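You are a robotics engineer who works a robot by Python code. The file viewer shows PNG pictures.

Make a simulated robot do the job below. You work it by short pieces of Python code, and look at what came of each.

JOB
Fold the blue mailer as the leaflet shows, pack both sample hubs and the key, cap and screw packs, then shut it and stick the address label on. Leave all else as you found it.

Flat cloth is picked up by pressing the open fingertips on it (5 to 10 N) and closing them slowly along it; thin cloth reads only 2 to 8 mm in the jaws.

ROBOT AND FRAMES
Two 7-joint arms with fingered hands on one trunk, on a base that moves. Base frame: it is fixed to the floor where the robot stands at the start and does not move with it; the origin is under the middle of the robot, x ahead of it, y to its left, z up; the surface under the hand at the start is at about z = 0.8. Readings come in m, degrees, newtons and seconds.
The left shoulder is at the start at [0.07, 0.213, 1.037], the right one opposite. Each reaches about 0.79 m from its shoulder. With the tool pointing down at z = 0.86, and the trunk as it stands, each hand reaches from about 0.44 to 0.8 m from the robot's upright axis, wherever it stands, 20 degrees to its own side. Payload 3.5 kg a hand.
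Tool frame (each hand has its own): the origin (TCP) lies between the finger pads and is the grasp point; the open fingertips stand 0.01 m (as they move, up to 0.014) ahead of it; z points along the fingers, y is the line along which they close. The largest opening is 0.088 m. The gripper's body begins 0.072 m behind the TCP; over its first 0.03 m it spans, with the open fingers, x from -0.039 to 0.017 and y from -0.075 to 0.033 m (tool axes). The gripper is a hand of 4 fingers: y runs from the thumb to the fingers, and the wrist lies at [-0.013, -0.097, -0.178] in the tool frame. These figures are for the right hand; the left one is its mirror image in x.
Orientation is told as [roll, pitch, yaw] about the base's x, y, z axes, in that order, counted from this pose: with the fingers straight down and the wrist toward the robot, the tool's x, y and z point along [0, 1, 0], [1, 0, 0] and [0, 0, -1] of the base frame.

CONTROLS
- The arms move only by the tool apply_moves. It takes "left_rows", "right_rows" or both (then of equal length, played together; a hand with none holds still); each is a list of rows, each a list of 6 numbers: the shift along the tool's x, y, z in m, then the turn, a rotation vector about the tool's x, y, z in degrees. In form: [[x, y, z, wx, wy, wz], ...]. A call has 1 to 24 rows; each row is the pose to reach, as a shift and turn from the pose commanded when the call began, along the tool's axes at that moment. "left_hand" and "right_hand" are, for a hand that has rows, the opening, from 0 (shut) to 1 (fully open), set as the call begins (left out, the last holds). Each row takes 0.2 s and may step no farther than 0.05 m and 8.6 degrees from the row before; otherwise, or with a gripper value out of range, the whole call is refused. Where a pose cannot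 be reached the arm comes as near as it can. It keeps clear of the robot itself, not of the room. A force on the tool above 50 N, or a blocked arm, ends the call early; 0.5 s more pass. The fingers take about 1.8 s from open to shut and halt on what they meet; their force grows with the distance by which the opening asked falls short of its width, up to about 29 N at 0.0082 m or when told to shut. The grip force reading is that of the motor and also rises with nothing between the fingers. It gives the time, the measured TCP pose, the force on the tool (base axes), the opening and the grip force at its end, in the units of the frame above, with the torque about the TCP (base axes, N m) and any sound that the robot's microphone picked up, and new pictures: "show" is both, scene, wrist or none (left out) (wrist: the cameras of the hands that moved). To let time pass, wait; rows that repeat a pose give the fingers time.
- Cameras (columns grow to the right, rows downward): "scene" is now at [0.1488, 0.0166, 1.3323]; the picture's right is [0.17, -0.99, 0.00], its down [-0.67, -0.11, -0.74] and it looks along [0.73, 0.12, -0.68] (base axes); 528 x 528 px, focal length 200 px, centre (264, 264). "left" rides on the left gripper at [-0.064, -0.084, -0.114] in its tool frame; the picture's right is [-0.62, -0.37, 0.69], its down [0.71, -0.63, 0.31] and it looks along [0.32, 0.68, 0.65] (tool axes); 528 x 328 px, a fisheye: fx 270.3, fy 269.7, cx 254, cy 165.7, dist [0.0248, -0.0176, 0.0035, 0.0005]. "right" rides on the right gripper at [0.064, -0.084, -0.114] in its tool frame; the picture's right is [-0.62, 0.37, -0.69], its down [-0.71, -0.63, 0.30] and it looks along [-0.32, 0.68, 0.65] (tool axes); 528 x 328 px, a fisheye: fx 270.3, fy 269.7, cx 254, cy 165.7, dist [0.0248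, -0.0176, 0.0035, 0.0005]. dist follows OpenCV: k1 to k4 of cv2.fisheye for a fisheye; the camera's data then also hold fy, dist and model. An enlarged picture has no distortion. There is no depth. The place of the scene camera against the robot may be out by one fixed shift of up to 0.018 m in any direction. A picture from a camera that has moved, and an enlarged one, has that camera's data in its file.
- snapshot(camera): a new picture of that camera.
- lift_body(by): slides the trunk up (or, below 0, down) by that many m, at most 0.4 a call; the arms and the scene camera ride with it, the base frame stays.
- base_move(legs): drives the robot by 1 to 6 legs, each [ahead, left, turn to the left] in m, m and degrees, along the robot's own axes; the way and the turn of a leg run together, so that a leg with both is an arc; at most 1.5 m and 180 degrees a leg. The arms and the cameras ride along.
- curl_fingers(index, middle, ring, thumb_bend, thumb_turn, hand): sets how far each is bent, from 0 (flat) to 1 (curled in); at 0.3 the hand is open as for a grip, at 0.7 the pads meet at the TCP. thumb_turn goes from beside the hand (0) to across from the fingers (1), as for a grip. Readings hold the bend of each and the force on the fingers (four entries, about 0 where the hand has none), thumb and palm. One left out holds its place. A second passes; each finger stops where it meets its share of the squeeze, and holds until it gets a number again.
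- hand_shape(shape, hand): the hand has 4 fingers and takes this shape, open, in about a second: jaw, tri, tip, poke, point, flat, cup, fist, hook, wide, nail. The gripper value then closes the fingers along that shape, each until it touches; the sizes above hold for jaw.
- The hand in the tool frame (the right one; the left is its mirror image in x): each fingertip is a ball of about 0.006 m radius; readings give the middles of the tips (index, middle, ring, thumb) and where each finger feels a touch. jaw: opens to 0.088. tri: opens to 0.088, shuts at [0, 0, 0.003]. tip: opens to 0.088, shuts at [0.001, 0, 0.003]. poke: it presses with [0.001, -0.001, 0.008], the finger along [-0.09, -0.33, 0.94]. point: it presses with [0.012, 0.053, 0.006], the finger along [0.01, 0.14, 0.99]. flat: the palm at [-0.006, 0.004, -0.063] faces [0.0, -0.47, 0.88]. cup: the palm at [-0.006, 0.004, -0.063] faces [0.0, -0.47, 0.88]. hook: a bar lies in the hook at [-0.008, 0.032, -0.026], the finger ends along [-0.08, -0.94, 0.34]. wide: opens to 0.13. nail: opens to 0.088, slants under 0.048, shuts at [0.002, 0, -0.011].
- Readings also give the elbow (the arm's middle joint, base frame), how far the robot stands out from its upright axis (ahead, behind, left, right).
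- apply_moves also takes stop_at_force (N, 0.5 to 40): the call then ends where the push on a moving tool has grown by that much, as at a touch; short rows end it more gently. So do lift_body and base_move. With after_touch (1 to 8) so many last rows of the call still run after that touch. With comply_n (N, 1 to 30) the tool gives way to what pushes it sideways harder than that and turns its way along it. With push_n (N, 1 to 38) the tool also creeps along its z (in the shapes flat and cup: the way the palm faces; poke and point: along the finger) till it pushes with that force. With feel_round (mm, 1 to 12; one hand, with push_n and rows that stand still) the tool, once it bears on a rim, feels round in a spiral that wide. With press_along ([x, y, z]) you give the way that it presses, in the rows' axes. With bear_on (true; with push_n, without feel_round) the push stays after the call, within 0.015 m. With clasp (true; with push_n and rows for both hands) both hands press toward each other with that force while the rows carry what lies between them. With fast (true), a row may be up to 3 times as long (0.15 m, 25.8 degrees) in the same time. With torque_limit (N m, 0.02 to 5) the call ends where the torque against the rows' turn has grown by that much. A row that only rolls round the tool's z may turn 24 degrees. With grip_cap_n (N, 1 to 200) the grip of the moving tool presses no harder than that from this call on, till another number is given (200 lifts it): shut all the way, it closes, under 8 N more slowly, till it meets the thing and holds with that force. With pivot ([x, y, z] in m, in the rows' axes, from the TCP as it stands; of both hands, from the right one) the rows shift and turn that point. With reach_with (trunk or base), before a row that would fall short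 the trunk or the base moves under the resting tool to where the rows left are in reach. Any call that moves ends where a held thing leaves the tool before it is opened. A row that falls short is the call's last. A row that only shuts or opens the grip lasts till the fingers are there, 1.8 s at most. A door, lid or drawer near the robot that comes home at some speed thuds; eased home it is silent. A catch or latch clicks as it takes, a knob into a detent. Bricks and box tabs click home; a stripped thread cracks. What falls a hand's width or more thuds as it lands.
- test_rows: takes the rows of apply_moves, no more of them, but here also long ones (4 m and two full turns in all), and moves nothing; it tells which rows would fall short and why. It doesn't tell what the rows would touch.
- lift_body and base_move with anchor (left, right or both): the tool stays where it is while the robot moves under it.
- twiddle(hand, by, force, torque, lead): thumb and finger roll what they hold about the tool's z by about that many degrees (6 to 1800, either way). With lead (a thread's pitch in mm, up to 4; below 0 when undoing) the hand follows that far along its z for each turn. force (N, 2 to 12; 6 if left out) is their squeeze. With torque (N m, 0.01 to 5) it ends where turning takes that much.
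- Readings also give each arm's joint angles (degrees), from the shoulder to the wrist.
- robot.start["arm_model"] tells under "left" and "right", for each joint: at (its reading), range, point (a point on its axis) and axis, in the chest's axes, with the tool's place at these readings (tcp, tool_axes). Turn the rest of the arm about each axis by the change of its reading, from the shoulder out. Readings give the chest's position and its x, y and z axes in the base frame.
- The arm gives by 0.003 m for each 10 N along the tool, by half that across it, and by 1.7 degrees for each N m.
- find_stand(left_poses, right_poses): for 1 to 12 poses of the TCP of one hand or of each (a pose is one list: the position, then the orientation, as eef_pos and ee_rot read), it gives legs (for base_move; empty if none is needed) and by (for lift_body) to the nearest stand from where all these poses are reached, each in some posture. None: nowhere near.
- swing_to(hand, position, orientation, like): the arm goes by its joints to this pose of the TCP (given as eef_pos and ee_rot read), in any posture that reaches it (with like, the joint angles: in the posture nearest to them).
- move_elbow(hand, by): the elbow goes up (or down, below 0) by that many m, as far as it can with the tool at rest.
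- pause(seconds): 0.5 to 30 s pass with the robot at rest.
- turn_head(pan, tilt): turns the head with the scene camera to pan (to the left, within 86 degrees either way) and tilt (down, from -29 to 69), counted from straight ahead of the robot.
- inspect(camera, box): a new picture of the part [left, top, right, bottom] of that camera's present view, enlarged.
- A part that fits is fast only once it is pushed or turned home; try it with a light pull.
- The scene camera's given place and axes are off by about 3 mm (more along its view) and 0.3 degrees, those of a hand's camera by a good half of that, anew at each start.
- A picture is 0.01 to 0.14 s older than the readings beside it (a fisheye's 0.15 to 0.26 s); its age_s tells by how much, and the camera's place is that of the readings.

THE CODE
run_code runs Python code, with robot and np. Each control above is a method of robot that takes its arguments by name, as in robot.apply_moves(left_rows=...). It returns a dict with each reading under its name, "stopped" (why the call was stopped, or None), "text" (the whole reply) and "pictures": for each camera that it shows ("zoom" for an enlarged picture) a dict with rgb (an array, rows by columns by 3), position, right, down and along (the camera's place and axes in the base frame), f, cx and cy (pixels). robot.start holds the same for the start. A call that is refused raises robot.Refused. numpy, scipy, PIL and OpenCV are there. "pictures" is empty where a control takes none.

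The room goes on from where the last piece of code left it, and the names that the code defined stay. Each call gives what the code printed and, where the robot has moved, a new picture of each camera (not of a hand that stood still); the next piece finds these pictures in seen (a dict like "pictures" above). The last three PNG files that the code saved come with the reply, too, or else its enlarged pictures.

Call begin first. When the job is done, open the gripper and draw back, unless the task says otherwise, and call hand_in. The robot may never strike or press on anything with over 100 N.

Request:
begin()

```text
The code runs in /workdir/runs/start0.
clock: 0.0
left_eef_pos: [0.4481, 0.3398, 1.0819]
left_ee_rot: [0.1, 0.1, 0.0]
left_contact_force: [0.4, 0.1, 0.5]
left_torque: [-0.02, -0.01, -0.01]
left_finger_gap: 0.0878
left_grasp_force: 0.0
left_shape: jaw
left_bend: [0.3, 0.3, 0.3, 0.3, 0.97]
left_finger forces: [0.0, 0.1, 0.0, 0.0, 0.1, 0.0]
left_fingertips: [[-0.0048, 0.0495, 0.0014], [0.0087, 0.0502, 0.004], [0.0231, 0.0502, 0.0], [0.0, -0.0505, 0.0008]]
left_joint angles: [169.7, -10.9, -49.2, 108.1, -48.3, -30.9, -3.4]
left_elbow: [0.1425, 0.1805, 1.3247]
right_eef_pos: [0.5553, -0.0835, 1.0363]
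right_ee_rot: [0.0, 0.1, 0.0]
right_contact_force: [1.0, -0.1, 0.4]
right_torque: [-0.03, 0.04, -0.01]
right_finger_gap: 0.0876
right_grasp_force: 0.1
right_shape: jaw
right_bend: [0.3, 0.3, 0.3, 0.3, 0.97]
right_finger forces: [0.1, 0.0, 0.0, 0.1, 0.0, 0.0]
right_fingertips: [[0.0053, 0.0487, 0.0017], [-0.0098, 0.0501, 0.0023], [-0.0234, 0.05, 0.0003], [-0.0003, -0.0498, 0.0006]]
right_joint angles: [150.8, 9.6, 44.8, 91.0, 48.7, -22.7, -9.6]
right_elbow: [0.2342, -0.2403, 1.2827]
trunk travel left (down, up): [-0.6, 0.24]
robot x, y, heading: [0.001, -0.0006, -0.2]
stands out: [0.62, 0.265, 0.39, 0.311]
chest position: [0.002, 0.0007, 1.0363]
chest axes: [[1.0, 0.0, -0.0026], [0.0, 1.0, -0.0005], [0.0026, 0.0005, 1.0]]
head pan, tilt: [9.5, 42.4]
at 0 s; pictures: scene, right, left
```

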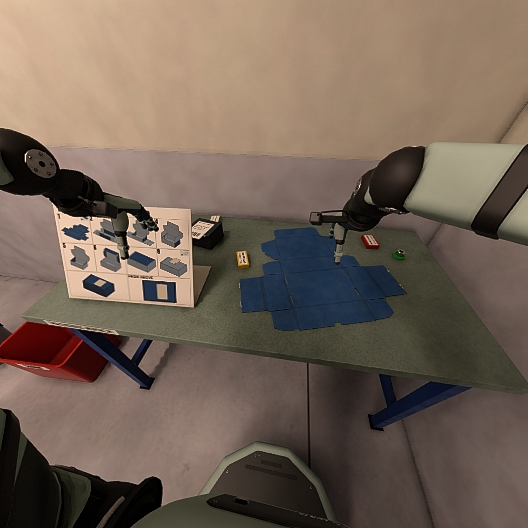

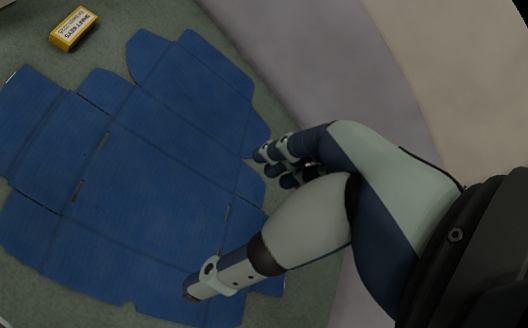

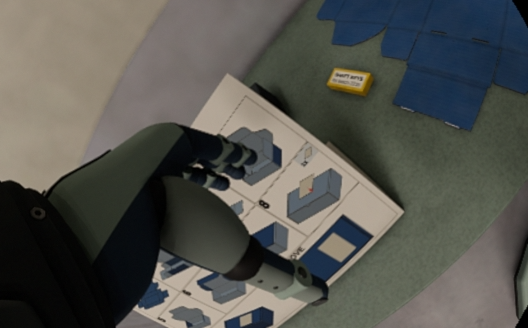

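```python
import time
from PIL import Image
print(robot.start.keys())
def save(p,name):
    Image.fromarray(p['rgb']).save(name)
r=robot.inspect(camera='scene',box=[45,180,215,320]); print(r['text']); print({k:v for k,v in r['pictures']['zoom'].items() if k!='rgb'}, r['pictures']['zoom']['rgb'].shape)
save(r['pictures']['zoom'],'a.png')
r=robot.inspect(camera='scene',box=[225,180,425,350]);save(r['pictures']['zoom'],'b.png')
r=robot.inspect(camera='scene',box=[170,190,270,290]);save(r['pictures']['zoom'],'c.png')
print(robot.start['arm_model'])
```

```text
dict_keys(['stopped', 'text', 'clock', 'left_eef_pos', 'left_ee_rot', 'left_contact_force', 'left_torque', 'left_finger_gap', 'left_grasp_force', 'left_shape', 'left_bend', 'left_finger forces', 'left_fingertips', 'left_joint angles', 'left_elbow', 'right_eef_pos', 'right_ee_rot', 'right_contact_force', 'right_torque', 'right_finger_gap', 'right_grasp_force', 'right_shape', 'right_bend', 'right_finger forces', 'right_fingertips', 'right_joint angles', 'right_elbow', 'trunk travel left (down, up)', 'robot x, y, heading', 'stands out', 'chest position', 'chest axes', 'head pan, tilt', 'pictures', 'arm_model'])
3.11 times; it has an f, cx and cy of its own
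{'position': array([0.1488, 0.0166, 1.3323]), 'right': array([ 0.1657, -0.9862,  0.    ]), 'down': array([-0.6664, -0.112 , -0.7371]), 'along': array([ 0.7269,  0.1221, -0.6758]), 'f': 619.6, 'cx': 680.2, 'cy': 307.5, 'age_s': 0.097} (528, 528, 3)
{'left': {'at': [169.7, -10.89, -49.17, 108.07, -48.27, -30.85, -3.41], 'range': [[-66.0, 170.0], [-23.0, 147.0], [-147.0, 147.0], [2.0, 144.0], [-84.0, 84.0], [-115.0, 115.0], [-172.0, 172.0]], 'point': [[0.0673, 0.1449, 0.0004], [0.0673, 0.2124, 0.0004], [0.0826, 0.1956, 0.086], [0.1377, 0.178, 0.2864], [0.2774, 0.349, 0.2522], [0.3445, 0.3512, 0.2252], [0.3777, 0.3512, 0.1814]], 'axis': [[0.0, -1.0, -0.0005], [-0.9844, -0.0001, 0.1761], [-0.173, 0.1894, -0.9666], [-0.7231, 0.6419, 0.2552], [0.3719, 0.0505, 0.9269], [0.0469, -0.9983, 0.0355], [-0.6052, -0.0001, 0.7961]], 'slides': [False, False, False, False, False, False, False], 'tcp': [0.4421, 0.3386, 0.0478], 'tool_axes': [[0.0004, 1.0, 0.0004], [1.0, -0.0004, 0.0043], [0.0043, 0.0004, -1.0]]}, 'right': {'at': [150.85, 9.58, 44.84, 91.02, 48.68, -22.73, -9.61], 'range': [[-66.0, 170.0], [-23.0, 147.0], [-147.0, 147.0], [2.0, 144.0], [-84.0, 84.0], [-115.0, 115.0], [-172.0, 172.0]], 'point': [[0.0673, -0.1459, 0.0003], [0.0673, -0.2134, 0.0002], [0.1096, -0.2281, 0.0766], [0.228, -0.2425, 0.2477], [0.3902, -0.0922, 0.2157], [0.4525, -0.0969, 0.1793], [0.4858, -0.0968, 0.1355]], 'axis': [[0.0, -1.0, -0.0005], [0.8746, 0.0002, -0.4849], [0.4781, -0.1668, 0.8623], [-0.5594, 0.699, 0.4454], [-0.4902, 0.1544, -0.8579], [-0.1327, -0.9859, -0.1016], [0.6051, 0.0006, -0.7961]], 'slides': [False, False, False, False, False, False, False], 'tcp': [0.5502, -0.0841, 0.0019], 'tool_axes': [[-0.0001, 1.0, 0.0006], [1.0, 0.0001, 0.0042], [0.0042, 0.0006, -1.0]]}}
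at 0 s; pictures: a.png, b.png, c.png
```

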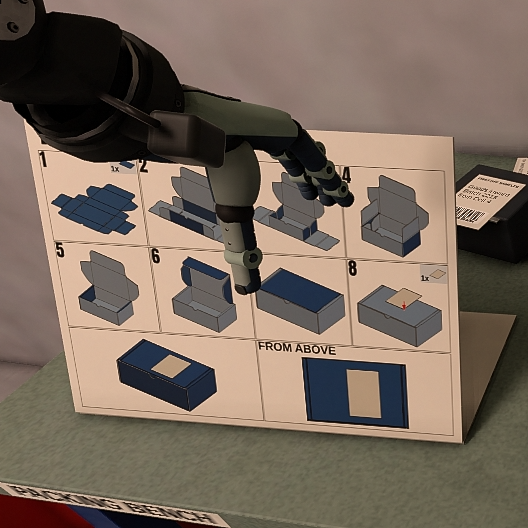

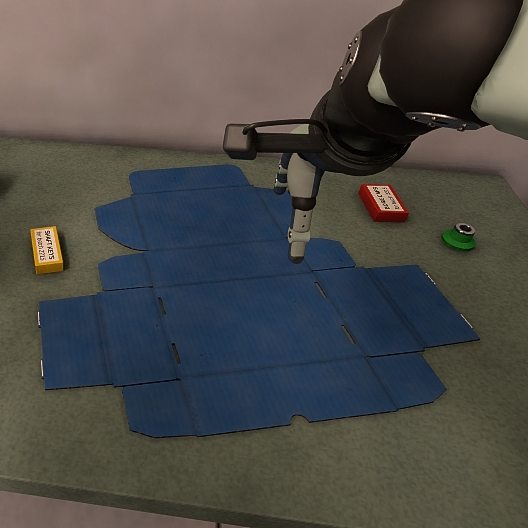

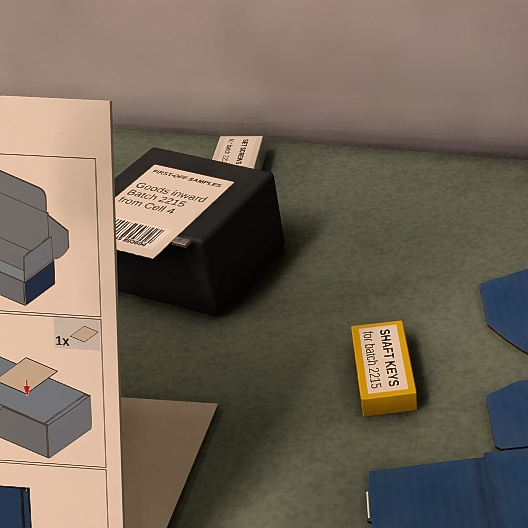

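```python
lib = r'''
import numpy as np, time, cv2
from PIL import Image, ImageDraw
from scipy.spatial.transform import Rotation as Rot, Slerp
np.set_printoptions(precision=4, suppress=True, linewidth=160)
R0=np.array([[0,1,0],[1,0,0],[0,0,-1]],float).T
def rpy2R(r): return Rot.from_euler('xyz',r,degrees=True).as_matrix()@R0
def R2rpy(R): return Rot.from_matrix(R@R0.T).as_euler('xyz',degrees=True)
def Rax(ax,deg): 
    ax=np.array(ax,float); return Rot.from_rotvec(ax/np.linalg.norm(ax)*np.radians(deg)).as_matrix()
def Rx(d): return Rax([1,0,0],d)
def Ry(d): return Rax([0,1,0],d)
def Rz(d): return Rax([0,0,1],d)
def unit(v): v=np.array(v,float); return v/np.linalg.norm(v)
def A(*a): return np.array(a,float)
def save(p,name):
    Image.fromarray(p['rgb'] if isinstance(p,dict) else p).save(name)
def ray(p,u,v):
    if p.get('dist') is not None and p.get('model','')!='pinhole' and np.any(np.array(p.get('dist'))!=0):
        K=np.array([[p['f'],0,p['cx']],[0,p.get('fy',p['f']),p['cy']],[0,0,1]],float)
        x,y=cv2.fisheye.undistortPoints(np.array([[[u,v]]],float),K,np.array(p['dist'],float))[0,0]
    else:
        x=(u-p['cx'])/p['f']; y=(v-p['cy'])/p.get('fy',p['f'])
    d=np.array(p['right'])*x+np.array(p['down'])*y+np.array(p['along'])
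    return np.array(p['position'],float),d/np.linalg.norm(d)
def onz(p,u,v,z):
    o,d=ray(p,u,v); return o+d*(z-o[2])/d[2]
def onplane(p,u,v,p0,n):
    o,d=ray(p,u,v); return o+d*np.dot(np.array(p0)-o,n)/np.dot(d,n)
def proj(p,X):
    X=np.atleast_2d(np.array(X,float))-np.array(p['position'])
    c=np.stack([X@np.array(p['right']),X@np.array(p['down']),X@np.array(p['along'])],1)
    if p.get('dist') is not None and p.get('model','')!='pinhole' and np.any(np.array(p.get('dist'))!=0):
        r=np.hypot(c[:,0],c[:,1])+1e-12; th=np.arctan2(r,c[:,2]); k=p['dist']
        td=th*(1+k[0]*th**2+k[1]*th**4+k[2]*th**6+k[3]*th**8)
        x=td*c[:,0]/r; y=td*c[:,1]/r
    else:
        x=c[:,0]/c[:,2]; y=c[:,1]/c[:,2]
    return np.stack([p['cx']+p['f']*x,p['cy']+p.get('fy',p['f'])*y],1)
def tri(obs):
    M=np.zeros((3,3)); b=np.zeros(3); rs=[]
    for p,u,v in obs:
        o,d=ray(p,u,v); P=np.eye(3)-np.outer(d,d); M+=P; b+=P@o; rs.append((o,P))
    X=np.linalg.solve(M,b)
    return X,[round(float(np.linalg.norm(P@(X-o))),4) for o,P in rs]
'''
open('lib1.py','w').write(lib); exec(lib)
S={'last':robot.start}
CMD={}
for h in ('left','right'):
    CMD[h]=(np.array(robot.start[h+'_eef_pos']),rpy2R(robot.start[h+'_ee_rot']))
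r=robot.apply_moves(left_rows=[[0.03*i,-0.01*i,-0.025*i,0,0,0] for i in range(1,6)],right_rows=[[-0.035*i,-0.015*i,-0.02*i,0,0,0] for i in range(1,6)],show='both')
print(r['text'])
print({k:v for k,v in r['pictures']['left'].items() if k!='rgb'})
r=robot.inspect(camera='scene',box=[50,190,200,320]);save(r['pictures']['zoom'],'a.png')
```

```text
clock: 2.3
left_eef_pos: [0.3955, 0.487, 1.2076]
left_ee_rot: [0.0, 0.1, 0.0]
left_contact_force: [0.4, -0.2, 0.4]
left_torque: [0.02, -0.02, 0.0]
left_finger_gap: 0.0878
left_grasp_force: 0.0
left_shape: jaw
left_bend: [0.3, 0.3, 0.3, 0.3, 0.97]
left_finger forces: [0.0, 0.0, 0.1, 0.1, 0.0, 0.0]
left_fingertips: [[-0.0048, 0.0495, 0.0014], [0.0087, 0.0502, 0.004], [0.0231, 0.0502, 0.0], [0.0, -0.0505, 0.0008]]
left_joint angles: [170.3, 21.6, -57.8, 51.6, -81.2, -60.8, 24.4]
left_elbow: [0.1293, 0.3452, 1.2935]
right_eef_pos: [0.4807, -0.2566, 1.1371]
right_ee_rot: [0.0, 0.1, 0.0]
right_contact_force: [0.4, 0.8, 0.0]
right_torque: [-0.02, -0.03, -0.03]
right_finger_gap: 0.0876
right_grasp_force: 0.1
right_shape: jaw
right_bend: [0.3, 0.3, 0.3, 0.3, 0.97]
right_finger forces: [0.0, 0.0, 0.0, 0.0, 0.0, 0.0]
right_fingertips: [[0.0053, 0.0487, 0.0017], [-0.0098, 0.0501, 0.0023], [-0.0234, 0.05, 0.0003], [-0.0003, -0.0498, 0.0006]]
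right_joint angles: [168.8, 34.3, 42.8, 93.4, 67.5, -32.1, -38.8]
right_elbow: [0.1392, -0.3651, 1.2832]
left joints allow a turn about the tool's z of: [0.0, -140.0]
right joints allow a turn about the tool's z of: [80.0, -120.0]
trunk travel left (down, up): [-0.6, 0.24]
robot x, y, heading: [0.001, -0.0006, -0.2]
stands out: [0.544, 0.265, 0.578, 0.441]
chest position: [0.0035, 0.0005, 1.0365]
chest axes: [[1.0, 0.0, -0.0019], [0.0, 1.0, -0.0004], [0.0019, 0.0004, 1.0]]
head pan, tilt: [9.5, 42.4]
{'position': array([0.3126, 0.4239, 1.3229]), 'right': array([-0.37  , -0.6206, -0.6914]), 'down': array([-0.6309,  0.7141, -0.3032]), 'along': array([ 0.6819,  0.3241, -0.6557]), 'f': 270.3, 'cx': 254.0, 'cy': 165.7, 'fy': 269.7, 'dist': array([ 0.0248, -0.0176,  0.0035,  0.0005]), 'model': 'fisheye', 'age_s': 0.245}
at 2 s; pictures: scene, right, left, a.png
```

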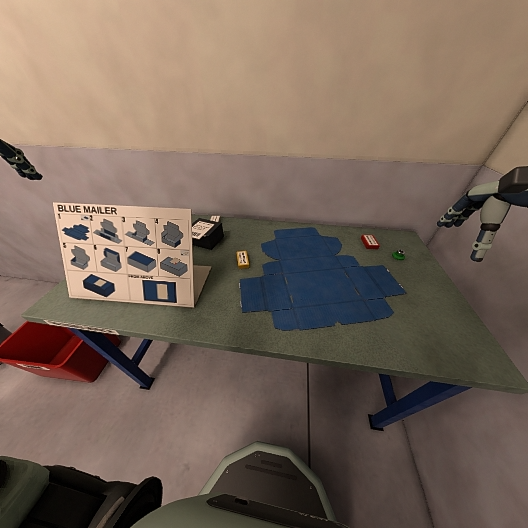

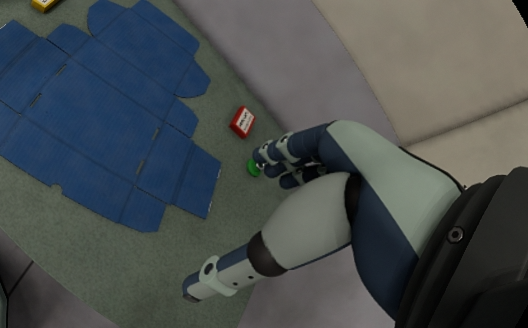

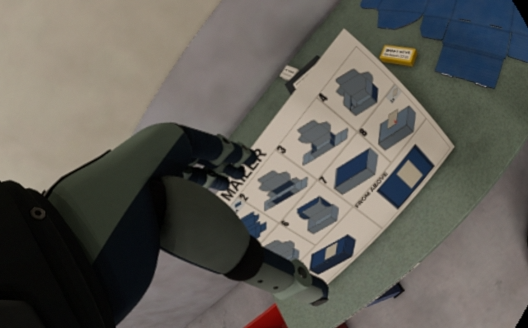

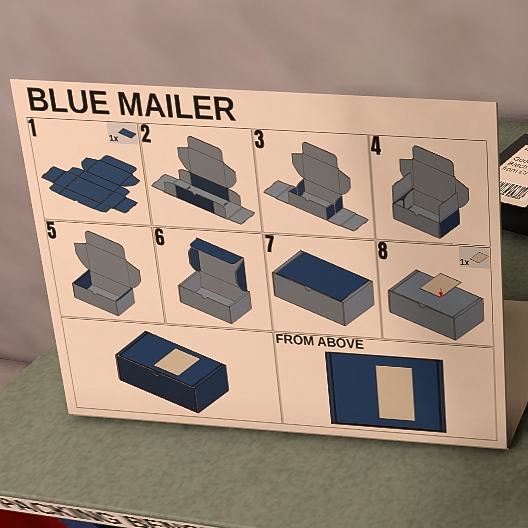

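```python
def zoom(cam,box):
    return robot.inspect(camera=cam,box=[int(b) for b in box])['pictures']['zoom']
ims=[]
for b in ([86,213,126,253],[118,213,160,255],[152,214,194,256],[58,240,98,280],[90,241,130,281],[121,243,161,283],[154,244,194,284],[138,270,182,314]):
    ims.append(zoom('scene',b)['rgb'])
save(np.vstack([np.hstack(ims[0:2]),np.hstack(ims[2:4])]),'a.png')
save(np.vstack([np.hstack(ims[4:6]),np.hstack(ims[6:8])]),'b.png')
```

```text
at 2 s; pictures: a.png, b.png
```

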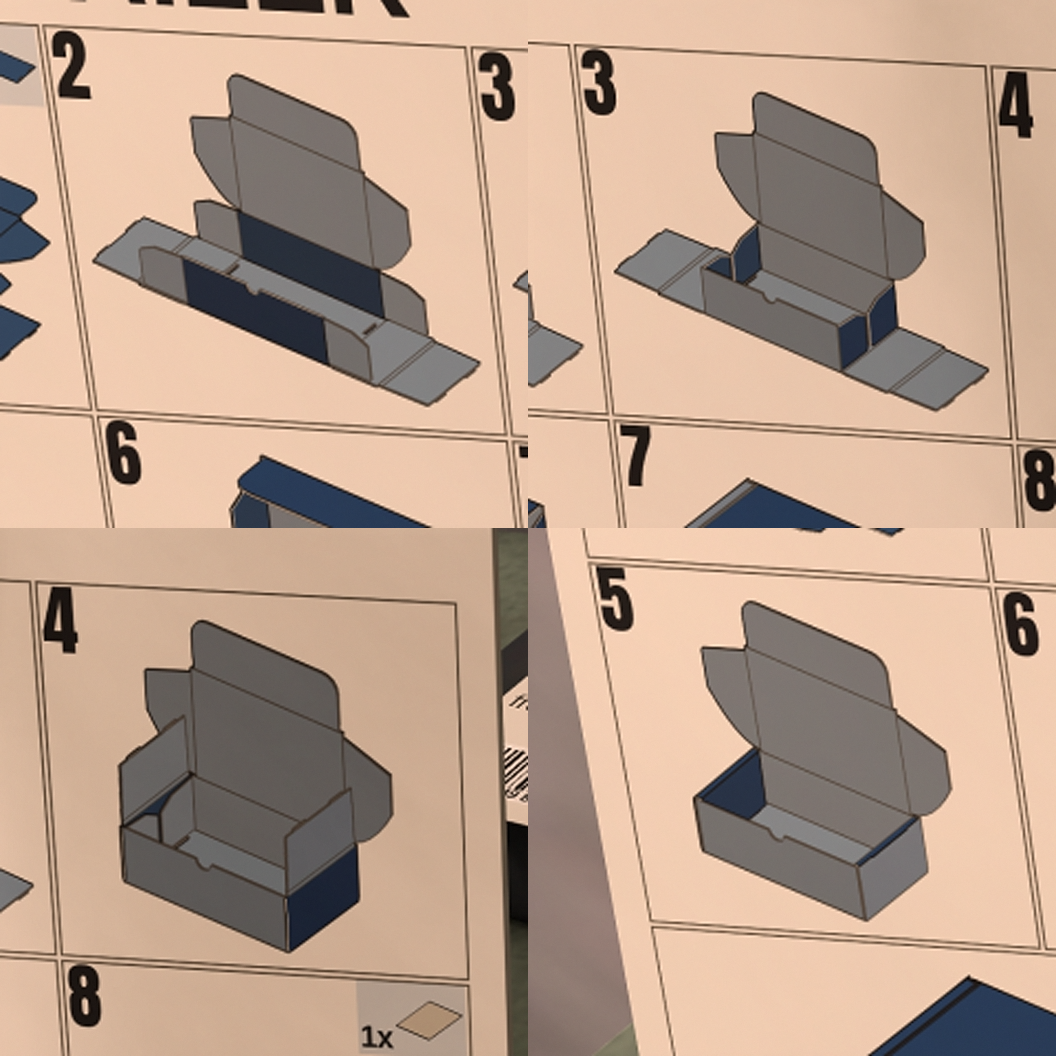

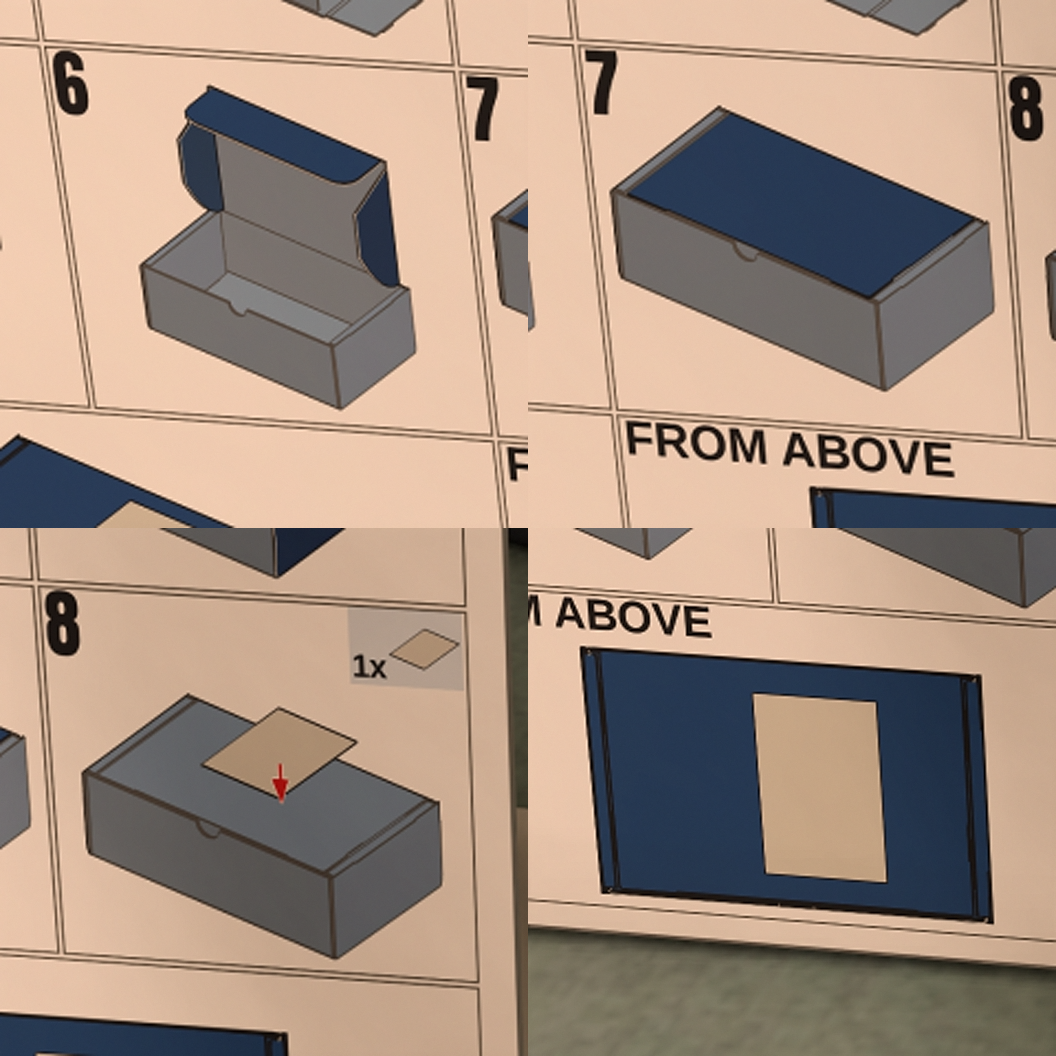

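```python
z1=zoom('scene',[232,190,412,370]); save(cv2.resize(z1['rgb'],None,fx=2,fy=2,interpolation=cv2.INTER_CUBIC),'a.png')
z2=zoom('scene',[345,215,425,295]); save(z2,'b.png')
z3=zoom('left',[250,30,370,110]); save(z3,'c.png')
```

```text
at 2 s; pictures: a.png, b.png, c.png
```

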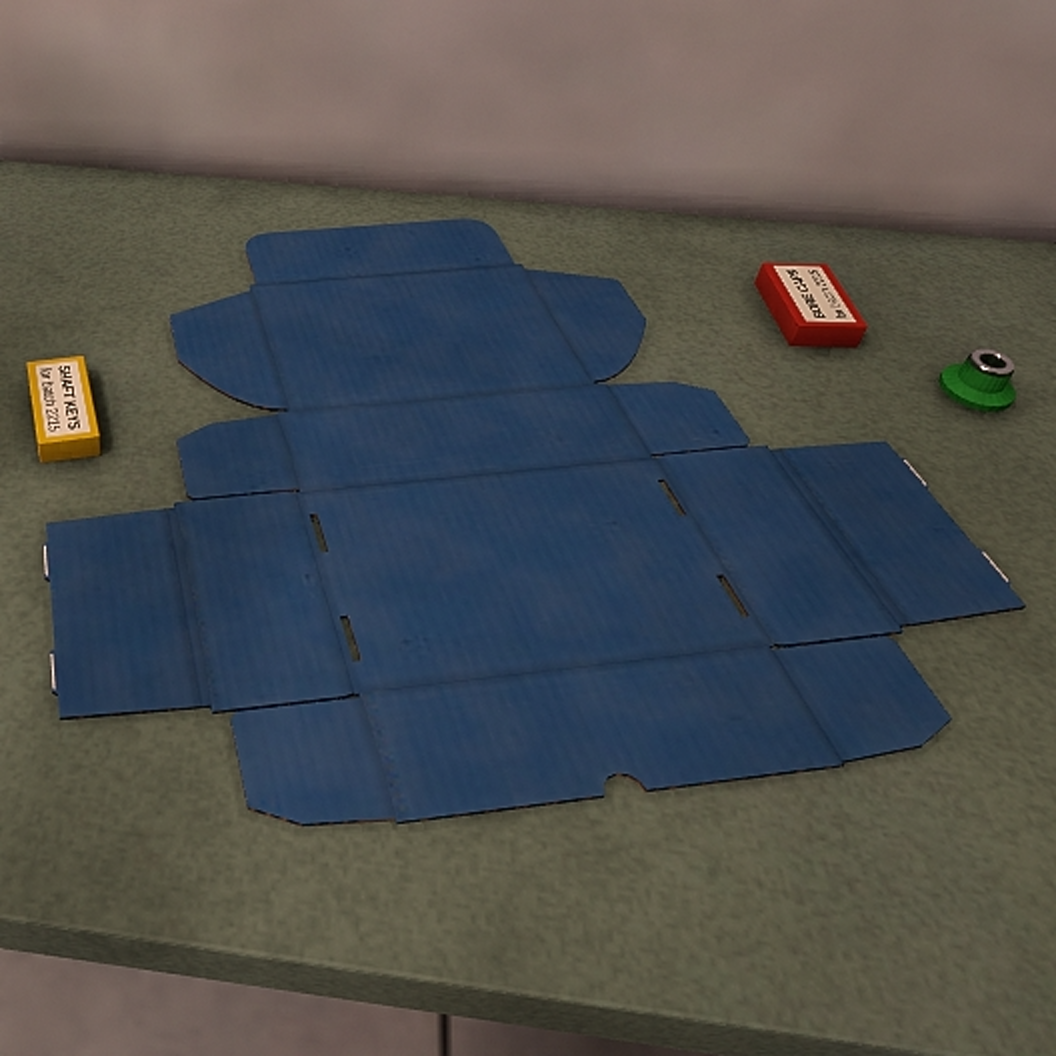

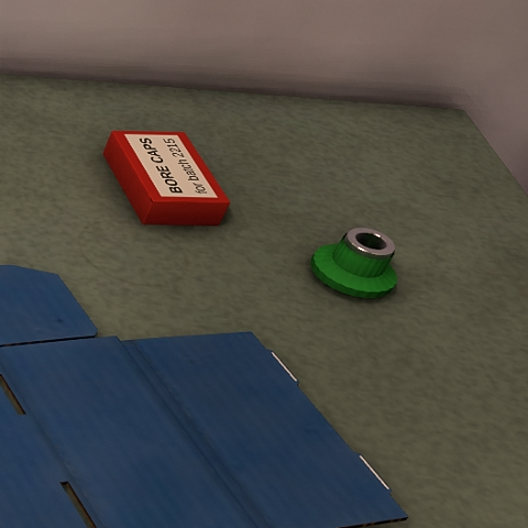

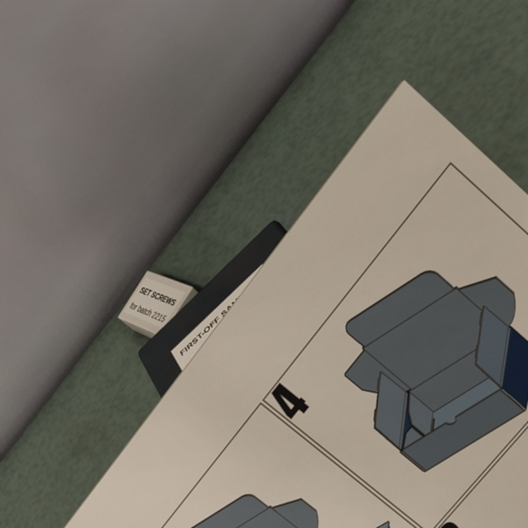

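```python
pts={'base_FL':(358,692),'base_FR':(772,646),'base_BL':(299,491),'base_BR':(651,457),'front_L':(397,822),'front_R':(842,764),'notch':(622,775),
'backtop_L':(283,410),'backtop_R':(603,383),'lid_L':(254,287),'lid_R':(523,265),'tuck_L':(262,233),'tuck_R':(470,219),
'inL_B':(48,523),'inL_F':(60,717),'inR_B':(887,442),'inR_F':(1025,606),'sideL_F':(212,711),'sideL_B':(175,503),'sideR_F':(901,631),'sideR_B':(768,447),
'earFL_a':(232,713),'earFL_b':(249,808),'earFL_c':(302,824),'earFR_a':(896,636),'earFR_b':(951,718),'earFR_c':(921,745),
'earBL_a':(188,497),'earBL_b':(177,439),'earBR_a':(750,444),'earBR_b':(712,389),'wingL':(171,315),'wingR':(620,280),'wingR2':(646,318),
'tbl1':(0,915),'tbl2':(1056,1032),'tblb1':(0,160),'tblb2':(1056,243)}
for k,(u,v) in pts.items(): print(k,onz(z1,u/2-0.25,v/2-0.25,0.802))
r=robot.lift_body(by=0.2); print(r['text'])
r=robot.turn_head(pan=15,tilt=50)
```

```text
base_FL [ 0.531  -0.0123  0.802 ]
base_FR [ 0.6003 -0.2392  0.802 ]
base_BL [0.6783 0.034  0.802 ]
base_BR [ 0.748  -0.1911  0.802 ]
front_L [ 0.4574 -0.0359  0.802 ]
front_R [ 0.5278 -0.2599  0.802 ]
notch [ 0.5026 -0.1479  0.802 ]
backtop_L [0.7546 0.0524 0.802 ]
backtop_R [ 0.8207 -0.167   0.802 ]
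lid_L [0.8953 0.0901 0.802 ]
lid_R [ 0.9608 -0.1176  0.802 ]
tuck_L [0.9725 0.0932 0.802 ]
tuck_R [ 1.0228 -0.0765  0.802 ]
inL_B [0.6247 0.1847 0.802 ]
inL_F [0.4888 0.1428 0.802 ]
inR_B [ 0.7891 -0.348   0.802 ]
inR_F [ 0.6545 -0.3892  0.802 ]
sideL_F [0.5059 0.0638 0.802 ]
sideL_B [0.6547 0.1101 0.802 ]
sideR_F [ 0.6235 -0.3135  0.802 ]
sideR_B [ 0.7708 -0.2688  0.802 ]
earFL_a [0.5064 0.0531 0.802 ]
earFL_b [0.4528 0.037  0.802 ]
earFL_c [0.4485 0.0102 0.802 ]
earFR_a [ 0.6192 -0.3097  0.802 ]
earFR_b [ 0.5666 -0.3236  0.802 ]
earFR_c [ 0.5465 -0.3031  0.802 ]
earBL_a [0.6613 0.1029 0.802 ]
earBL_b [0.7136 0.1191 0.802 ]
earBR_a [ 0.7719 -0.2576  0.802 ]
earBR_b [ 0.8266 -0.2417  0.802 ]
wingL [0.8489 0.1474 0.802 ]
wingR [ 0.9523 -0.1917  0.802 ]
wingR2 [ 0.9044 -0.2059  0.802 ]
tbl1 [0.3796 0.1438 0.802 ]
tbl2 [ 0.4052 -0.3193  0.802 ]
tblb1 [1.0527 0.3406 0.802 ]
tblb2 [ 1.0653 -0.5484  0.802 ]
clock: 5.3
left_eef_pos: [0.3967, 0.489, 1.4075]
left_ee_rot: [0.0, 0.1, 0.0]
left_contact_force: [-0.1, -0.1, 0.6]
left_torque: [0.01, 0.0, -0.01]
left_finger_gap: 0.0878
left_grasp_force: 0.1
left_shape: jaw
left_bend: [0.3, 0.3, 0.3, 0.3, 0.97]
left_finger forces: [0.1, 0.0, 0.0, 0.1, 0.0, 0.0]
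left_fingertips: [[-0.0048, 0.0495, 0.0014], [0.0087, 0.0502, 0.004], [0.0231, 0.0502, 0.0], [0.0, -0.0505, 0.0008]]
left_joint angles: [169.9, 21.9, -58.2, 50.8, -82.4, -60.4, 25.3]
left_elbow: [0.1328, 0.345, 1.4952]
right_eef_pos: [0.4806, -0.2576, 1.3364]
right_ee_rot: [0.0, 0.2, 0.0]
right_contact_force: [-0.3, 0.7, -0.3]
right_torque: [0.01, 0.02, 0.0]
right_finger_gap: 0.0876
right_grasp_force: 0.0
right_shape: jaw
right_bend: [0.3, 0.3, 0.3, 0.3, 0.97]
right_finger forces: [0.1, 0.0, 0.0, 0.0, 0.1, 0.0]
right_fingertips: [[0.0053, 0.0487, 0.0017], [-0.0098, 0.0501, 0.0023], [-0.0234, 0.05, 0.0003], [-0.0003, -0.0498, 0.0006]]
right_joint angles: [168.7, 34.5, 42.8, 93.5, 67.6, -32.1, -38.8]
right_elbow: [0.1415, -0.3622, 1.4817]
trunk travel left (down, up): [-0.8, 0.04]
robot x, y, heading: [0.001, -0.0006, -0.2]
stands out: [0.545, 0.265, 0.58, 0.441]
chest position: [0.0017, 0.0003, 1.2365]
chest axes: [[1.0, 0.0, -0.0023], [0.0, 1.0, -0.0005], [0.0023, 0.0005, 1.0]]
head pan, tilt: [9.5, 42.4]
at 6 s; pictures: scene, right, left
```

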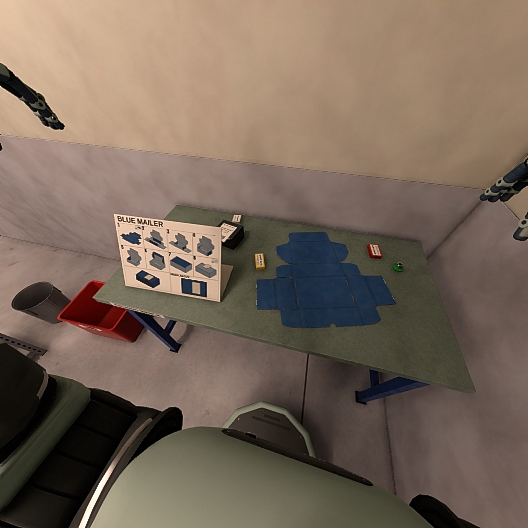

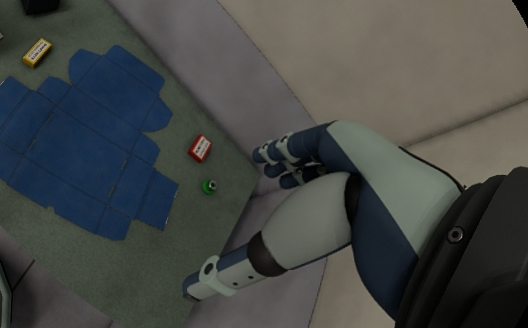

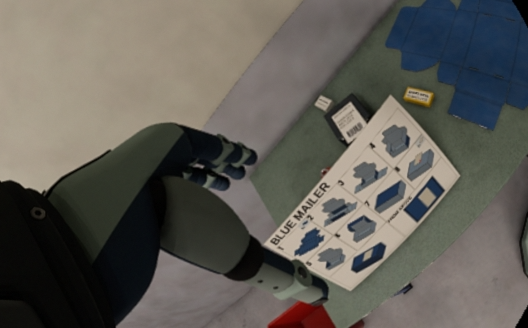

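```python
lib2 = r'''
HANDS=('left','right')
def upd(r):
    if 'left_eef_pos' in r: S['last']=r
    return r
def meas(h):
    r=S['last']; return np.array(r[h+'_eef_pos'],float),rpy2R(r[h+'_ee_rot'])
def sync(*hs):
    for h in (hs or HANDS): CMD[h]=meas(h)
def brief(r=None,hs=HANDS,extra=True):
    r=r or S['last']
    for h in hs:
        print(h[0].upper(),'p',r[h+'_eef_pos'],'rot',r[h+'_ee_rot'],'F',r[h+'_contact_force'],'gap',r[h+'_finger_gap'],'ff',r[h+'_finger forces'],'q',[int(round(x)) for x in r[h+'_joint angles']])
    if r.get('stopped'): print('STOPPED:',r['stopped'])
    if extra: notes(r)
KNOWN=('clock','left_','right_','trunk travel','robot x','stands out','chest ','head pan','left joints allow','right joints allow')
def notes(r):
    for l in r['text'].split('\n'):
        if l.strip() and (not l.startswith(KNOWN) or 'touch' in l and S.get('touch')): print('  >>',l)
def dense(start,wps,step,rstep):
    out=[]; p0,Ra=start
    for p1,Rb in wps:
        ang=np.degrees(np.linalg.norm(Rot.from_matrix(Ra.T@Rb).as_rotvec()))
        n=max(1,int(np.ceil(np.linalg.norm(p1-p0)/step-1e-6)),int(np.ceil(ang/rstep-1e-6)))
        out.append(n); p0,Ra=p1,Rb
    return out
def interp(start,wps,ns):
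    out=[]; p0,Ra=start
    for (p1,Rb),n in zip(wps,ns):
        rv=Rot.from_matrix(Ra.T@Rb).as_rotvec()
        for i in range(1,n+1):
            out.append((p0+(p1-p0)*i/n,Ra@Rot.from_rotvec(rv*i/n).as_matrix()))
        p0,Ra=p1,Rb
    return out
def torows(start,poses):
    p0,Ra=start
    return [[float(x) for x in np.r_[Ra.T@(p-p0),np.degrees(Rot.from_matrix(Ra.T@R).as_rotvec())]] for p,R in poses]
def norm_wps(h,w):
    if isinstance(w,tuple) or isinstance(w,np.ndarray): w=[w]
    o=[];Rl=CMD[h][1]
    for x in w:
        if isinstance(x,np.ndarray): x=(x,None)
        R=Rl if x[1] is None else np.array(x[1],float)
        if R.shape==(3,): R=rpy2R(R)
        o.append((np.array(x[0],float),R)); Rl=R
    return o
def go(left=None,right=None,step=0.03,rstep=7,hold=0,quiet=False,**kw):
    W={h:norm_wps(h,w) for h,w in (('left',left),('right',right)) if w is not None}
    if len(W)==2:
        n=max(len(w) for w in W.values())
        for h in W: W[h]=W[h]+[W[h][-1]]*(n-len(W[h]))
    ns=np.max([dense(CMD[h],W[h],step,rstep) for h in W],0)
    P={h:interp(CMD[h],W[h],ns) for h in W}
    for h in P: P[h]+= [P[h][-1]]*hold
    N=len(next(iter(P.values()))); show=kw.pop('show',None)
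    nch=int(np.ceil(N/24)); cuts=np.linspace(0,N,nch+1).round().astype(int)
    for a,b in zip(cuts[:-1],cuts[1:]):
        k=dict(kw)
        for h in P: k[h+'_rows']=torows(CMD[h],P[h][a:b])
        if show and b==N: k['show']=show
        r=upd(robot.apply_moves(**k))
        bad=False
        for h in P:
            CMD[h]=P[h][b-1]
            pm,Rm=meas(h); e=pm-CMD[h][0]; ea=np.degrees(np.linalg.norm(Rot.from_matrix(Rm.T@CMD[h][1]).as_rotvec()))
            F=np.linalg.norm(r[h+'_contact_force'])
            if r.get('stopped') or kw.get('push_n') or kw.get('comply_n'):
                CMD[h]=(pm,CMD[h][1] if (ea<1.0) else Rm)
            elif np.linalg.norm(e)>0.004+0.0003*F or ea>2.5:
                print('  !! off',h,e,round(ea,1)); CMD[h]=(pm,Rm); bad=True
        if r.get('stopped') or bad: break
        if b<N: notes(r)
    if not quiet: brief(r,tuple(P))
    else:
        if r.get('stopped'): print('STOPPED',r['stopped'])
        notes(r)
    return r
def rel(h,d,**kw): return go(**{h:(CMD[h][0]+np.array(d,float),None)},**kw)
def test(left=None,right=None):
    k={}
    for h,w in (('left',left),('right',right)):
        if w is not None: k[h+'_rows']=torows(CMD[h],norm_wps(h,w))
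    print(robot.test_rows(**k)['text'])
def lift(by,**kw):
    r=upd(robot.lift_body(by=by,**kw)); sync(); notes(r); return r
def drive(legs,**kw):
    r=upd(robot.base_move(legs=legs,**kw)); sync(); notes(r); print('base',r['robot x, y, heading'],r['stopped']); return r
def head(pan,tilt): return upd(robot.turn_head(pan=pan,tilt=tilt))
def snap(cam): return robot.snapshot(camera=cam)['pictures'][cam]
def zoom(cam,box): return robot.inspect(camera=cam,box=[int(round(b)) for b in box])['pictures']['zoom']
def zoomat(cam,X,half,name=None,up=1):
    p=snap(cam); u,v=proj(p,X)[0]; H,Wd=p['rgb'].shape[:2]
    u=np.clip(u,half,Wd-half); v=np.clip(v,min(half,H/2),max(H-half,H/2))
    z=zoom(cam,[u-half,max(0,v-half),u+half,min(H,v+half)])
    if up!=1: z=upz(z,up)
    if name: save(z,name)
    return z
def upz(z,k):
    z=dict(z); z['rgb']=cv2.resize(z['rgb'],None,fx=k,fy=k,interpolation=cv2.INTER_CUBIC)
    z['f']*=k; z['cx']=(z['cx']+0.5)*k-0.5; z['cy']=(z['cy']+0.5)*k-0.5
    if 'fy' in z: z['fy']*=k
    return z
def shape(h,s):
    r=upd(robot.hand_shape(shape=s,hand=h)); return r
def wait(t=0.5):
    r=upd(robot.pause(seconds=t)); return r
'''
open('lib2.py','w').write(lib2); exec(lib2)
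upd(r); sync()
go(left=(A(0.62,0.45,1.28),[0,0,0]),show='wrist')
zl=zoom('left',[230,60,450,280]); save(upz(zl,2),'a.png')
```

```text
L p [0.6211, 0.4494, 1.2783] rot [0.0, 0.2, 0.0] F [0.2, 0.0, 0.0] gap 0.0877 ff [0.0, 0.1, 0.0, 0.1, 0.1, 0.1] q [134, 25, -30, 31, -51, -55, 16]
at 9 s; pictures: scene, left, a.png
```

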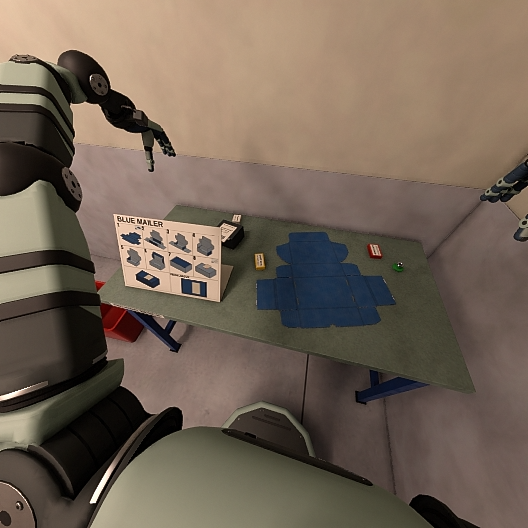

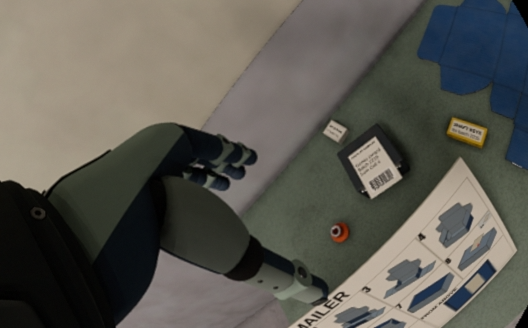

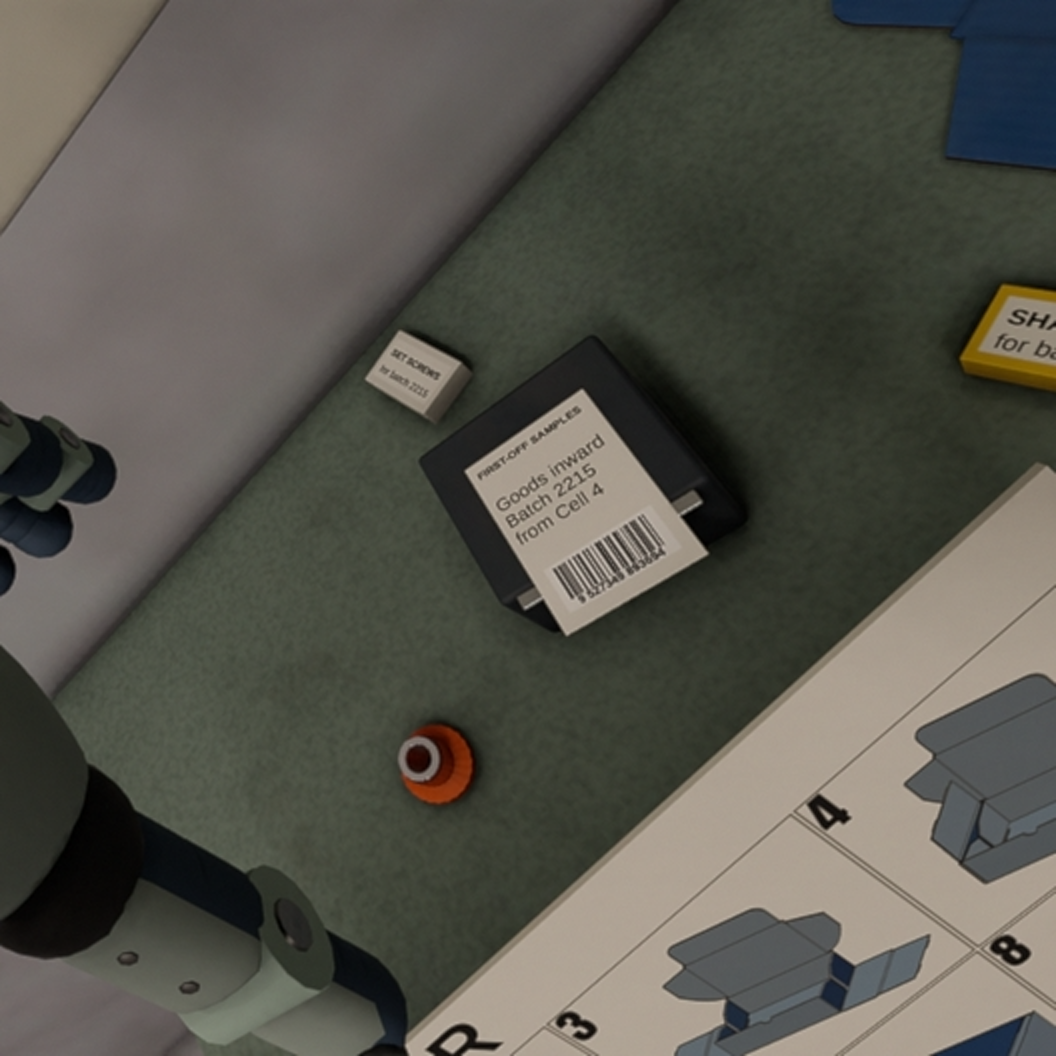

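```python
zl2=upz(zl,2); sc=snap('scene'); sc0=robot.start['pictures']['scene']; lc=snap('left')
print('orange hub',onz(zl2,437,764,0.805),'screws',onz(zl2,412,373,0.825))
print('leaflet TR',tri([(sc0,191,209),(sc,221,226),(lc,461,157)]))
print('leaflet BR',tri([(sc0,193,308),(sc,220,302)]),'BL',tri([(sc0,68,297),(sc,125,285)]),'TL',tri([(sc0,53,202),(sc,114,214)]),'foot',tri([(sc0,211,266),(sc,233,265)]))
print('label', [onz(zl2,*uv,0.86) for uv in ((583,390),(465,468),(567,635),(709,552))])
print('yellow',onz(sc0,242,258,0.82),'red',onz(sc0,370,241,0.82),'green',onz(sc0,398,255,0.805))
print('table corners',onz(sc,93,297,0.8),onz(sc,476,391,0.8),onz(sc,421,241,0.8),onz(sc,176,205,0.8))
lib3=r'''
from scipy.optimize import least_squares
AM=robot.start['arm_model']
def chest():
    r=S['last']; return np.array(r['chest position'],float),np.array(r['chest axes'],float).T
def fk(h,q,ch=None,allp=False):
    m=AM[h]; T=np.eye(4); pts=[]
    for i in range(7):
        a=unit(m['axis'][i]); p=np.array(m['point'][i]); R=Rax(a,q[i]-m['at'][i])
        pts.append(T[:3,:3]@p+T[:3,3])
        Ti=np.eye(4); Ti[:3,:3]=R; Ti[:3,3]=p-R@p; T=T@Ti
    p=T[:3,:3]@np.array(m['tcp'])+T[:3,3]; R=T[:3,:3]@np.array(m['tool_axes']).T
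    c,C=ch or chest()
    if allp: return c+C@p,C@R,[c+C@x for x in pts]
    return c+C@p,C@R
def ik(h,p,R,q0=None,ch=None,margin=3,w=0.0002):
    rg=np.array(AM[h]['range'],float); lo=rg[:,0]+margin; hi=rg[:,1]-margin
    q0=np.clip(np.array(S['last'][h+'_joint angles'] if q0 is None else q0,float),lo+1e-3,hi-1e-3)
    if np.shape(R)==(3,): R=rpy2R(R)
    def f(q):
        pp,RR=fk(h,q,ch); return np.r_[(pp-p)*10,Rot.from_matrix(RR.T@R).as_rotvec()*2,(q-q0)*w]
    s=least_squares(f,q0,bounds=(lo,hi),max_nfev=60)
    e=f(s.x); return s.x,np.linalg.norm(e[:3])/10,np.degrees(np.linalg.norm(e[3:6])/2)
'''
open('lib3.py','w').write(lib3); exec(lib3)
for h in HANDS: print(fk(h,S['last'][h+'_joint angles'])[0],meas(h)[0])
go(left=(A(0.50,0.12,1.25),[0,0,0]),right=(A(0.50,-0.14,1.25),[0,0,0]))
lift(-0.15)
r=head(0,40)
```

```text
orange hub [0.7805 0.5686 0.805 ] screws [0.9858 0.4102 0.825 ]
leaflet TR (array([0.6321, 0.3104, 1.0654]), [0.0024, 0.0029, 0.0016])
leaflet BR (array([0.4776, 0.2983, 0.8044]), [0.001, 0.001]) BL (array([0.4465, 0.7186, 0.81  ]), [0.0006, 0.0006]) TL (array([0.5924, 0.7192, 1.0708]), [0.0005, 0.0005]) foot (array([0.683 , 0.3198, 0.7922]), [0.0006, 0.0006])
label [array([0.8627, 0.353 , 0.86  ]), array([0.8803, 0.4279, 0.86  ]), array([0.7646, 0.4522, 0.86  ]), array([0.7494, 0.3755, 0.86  ])]
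yellow [0.7199 0.2002 0.82  ] red [ 0.9221 -0.3207  0.82  ] green [ 0.8613 -0.4227  0.805 ]
table corners [0.3669 0.8151 0.8   ] [ 0.3977 -0.5807  0.8   ] [ 1.0805 -0.5693  0.8   ] [1.0413 0.8321 0.8   ]
[0.6196 0.4475 1.2805] [0.6211 0.4494 1.2783]
[ 0.4778 -0.2593  1.3378] [ 0.4809 -0.2583  1.3377]
L p [0.4986, 0.1193, 1.2501] rot [0.0, 0.0, -0.1] F [0.4, 0.3, 1.3] gap 0.0877 ff [0.0, 0.0, 0.1, 0.0, 0.0, 0.0] q [149, 26, 64, 104, 70, -15, -14]
R p [0.5004, -0.1409, 1.2511] rot [0.0, 0.1, 0.0] F [0.6, 0.9, -1.2] gap 0.0876 ff [0.1, 0.1, 0.1, 0.1, 0.0, 0.0] q [155, 26, 55, 105, 62, -18, -14]
at 18 s; pictures: scene, right, left
```

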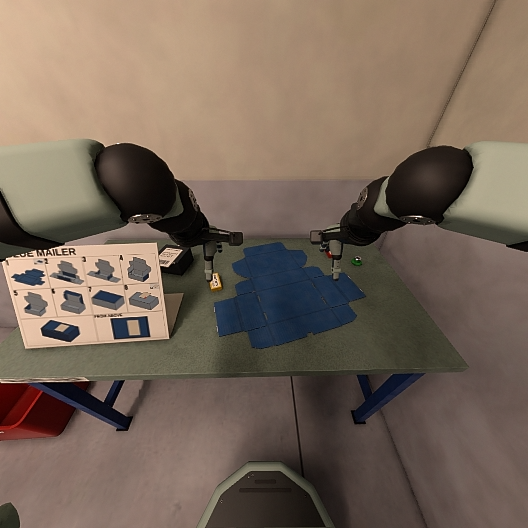

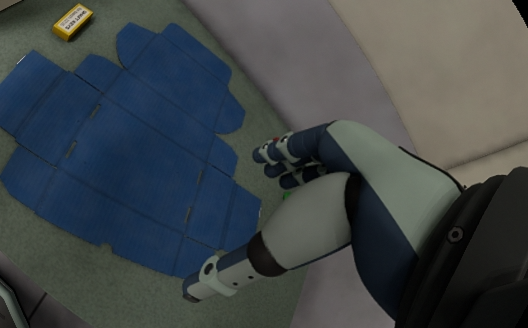

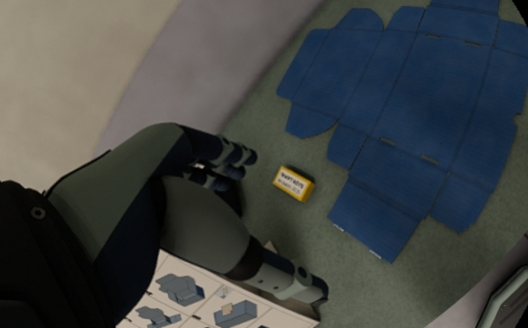

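```python
go(left=(A(0.42,0.25,1.2),[0,0,0]),right=(A(0.48,-0.03,1.12),[0,-25,80]))
ims=[];SH={}
for s in ('jaw','nail','poke','point','flat','hook','wide','fist'):
    r=shape('right',s); SH[s]=r['right_fingertips']; print(s,r['right_fingertips'],r['right_bend'])
    z=zoomat('scene',CMD['right'][0]+CMD['right'][1]@A(0,-0.01,-0.06),75); ims.append(z['rgb'])
save(np.vstack([np.hstack(ims[0:2]),np.hstack(ims[2:4])]),'a.png')
save(np.vstack([np.hstack(ims[4:6]),np.hstack(ims[6:8])]),'b.png')
print(r['text'])
```

```text
L p [0.4214, 0.2506, 1.1988] rot [0.0, 0.0, -0.1] F [0.0, 0.0, -0.3] gap 0.0877 ff [0.0, 0.1, 0.0, 0.0, 0.0, 0.0] q [170, 42, 58, 101, 84, -30, -38]
R p [0.48, -0.0295, 1.1192] rot [-0.3, -25.0, 80.4] F [-0.9, -0.5, 0.8] gap 0.0876 ff [0.1, 0.0, 0.0, 0.1, 0.1, 0.1] q [135, 43, 62, 100, 12, -39, -71]
jaw [[0.0053, 0.0487, 0.0017], [-0.0098, 0.0501, 0.0023], [-0.0234, 0.05, 0.0003], [-0.0003, -0.0498, 0.0006]] [0.3, 0.3, 0.3, 0.3, 0.97]
nail [[0.0013, 0.0495, 0.0023], [-0.0069, -0.0031, -0.0377], [-0.0209, -0.0059, -0.0418], [-0.0003, -0.0498, 0.0006]] [0.3, 0.92, 0.92, 0.33, 0.97]
poke [[0.0014, 0.005, 0.0041], [-0.0077, -0.0027, -0.0361], [-0.0203, -0.0058, -0.0408], [0.011, 0.0019, -0.0323]] [0.66, 0.91, 0.91, 1.0, 0.91]
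point [[0.0119, 0.0552, -0.0025], [-0.0079, -0.0056, -0.0461], [-0.0203, -0.0088, -0.0483], [0.0154, 0.0278, -0.023]] [0.27, 0.98, 0.96, 1.0, 0.6]
flat [[0.0101, 0.0783, -0.0185], [-0.0083, 0.0832, -0.0099], [-0.028, 0.0749, -0.0117], [0.0354, 0.0471, -0.039]] [0.02, 0.05, 0.08, 0.34, 0.21]
hook [[0.0062, 0.0288, -0.0126], [-0.0094, 0.0339, -0.0066], [-0.0242, 0.0266, -0.0121], [0.0425, 0.0409, -0.0367]] [0.57, 0.49, 0.56, 0.74, 0.14]
wide [[0.0049, 0.0677, -0.0108], [-0.009, 0.0677, -0.0094], [-0.022, 0.0652, -0.0117], [0.0053, -0.0659, -0.0089]] [0.15, 0.17, 0.17, 0.01, 0.82]
fist [[0.0044, -0.0051, -0.0461], [-0.0078, -0.0054, -0.0451], [-0.0204, -0.0095, -0.0497], [0.0174, 0.0177, -0.0169]] [0.98, 0.98, 0.98, 0.89, 0.64]
clock: 30.6
left_eef_pos: [0.4213, 0.2506, 1.1989]
left_ee_rot: [0.0, 0.0, -0.1]
left_contact_force: [0.1, -0.5, 0.6]
left_torque: [0.02, -0.01, -0.01]
left_finger_gap: 0.0877
left_grasp_force: 0.0
left_shape: jaw
left_bend: [0.3, 0.3, 0.3, 0.3, 0.97]
left_finger forces: [0.0, 0.0, 0.0, 0.1, 0.1, 0.1]
left_fingertips: [[-0.0048, 0.0495, 0.0014], [0.0087, 0.0502, 0.004], [0.0231, 0.0502, 0.0], [0.0, -0.0505, 0.0008]]
left_joint angles: [170.1, 42.0, 58.4, 101.4, 83.6, -29.8, -37.8]
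left_elbow: [0.1253, 0.3925, 1.3191]
right_eef_pos: [0.48, -0.0295, 1.1192]
right_ee_rot: [-0.3, -25.0, 80.3]
right_contact_force: [0.1, -0.1, -0.2]
right_torque: [-0.01, -0.04, 0.0]
right_finger_gap: 0.0002
right_grasp_force: 0.1
right_shape: fist
right_bend: [0.98, 0.98, 0.98, 0.89, 0.64]
right_finger forces: [0.0, 0.0, 0.0, 0.1, 0.2, 0.0]
right_fingertips: [[0.0044, -0.0051, -0.0461], [-0.0078, -0.0054, -0.0451], [-0.0204, -0.0095, -0.0497], [0.0174, 0.0177, -0.0169]]
right_joint angles: [134.6, 42.7, 61.9, 100.4, 11.7, -38.6, -70.9]
right_elbow: [0.2432, -0.3946, 1.2417]
trunk travel left (down, up): [-0.65, 0.19]
robot x, y, heading: [0.001, -0.0006, -0.2]
stands out: [0.517, 0.265, 0.469, 0.47]
chest position: [0.0033, 0.0004, 1.0862]
chest axes: [[1.0, 0.0, -0.0025], [0.0, 1.0, -0.0001], [0.0025, 0.0001, 1.0]]
head pan, tilt: [0.0, 39.9]
at 31 s; pictures: scene, right, left, a.png, b.png
```

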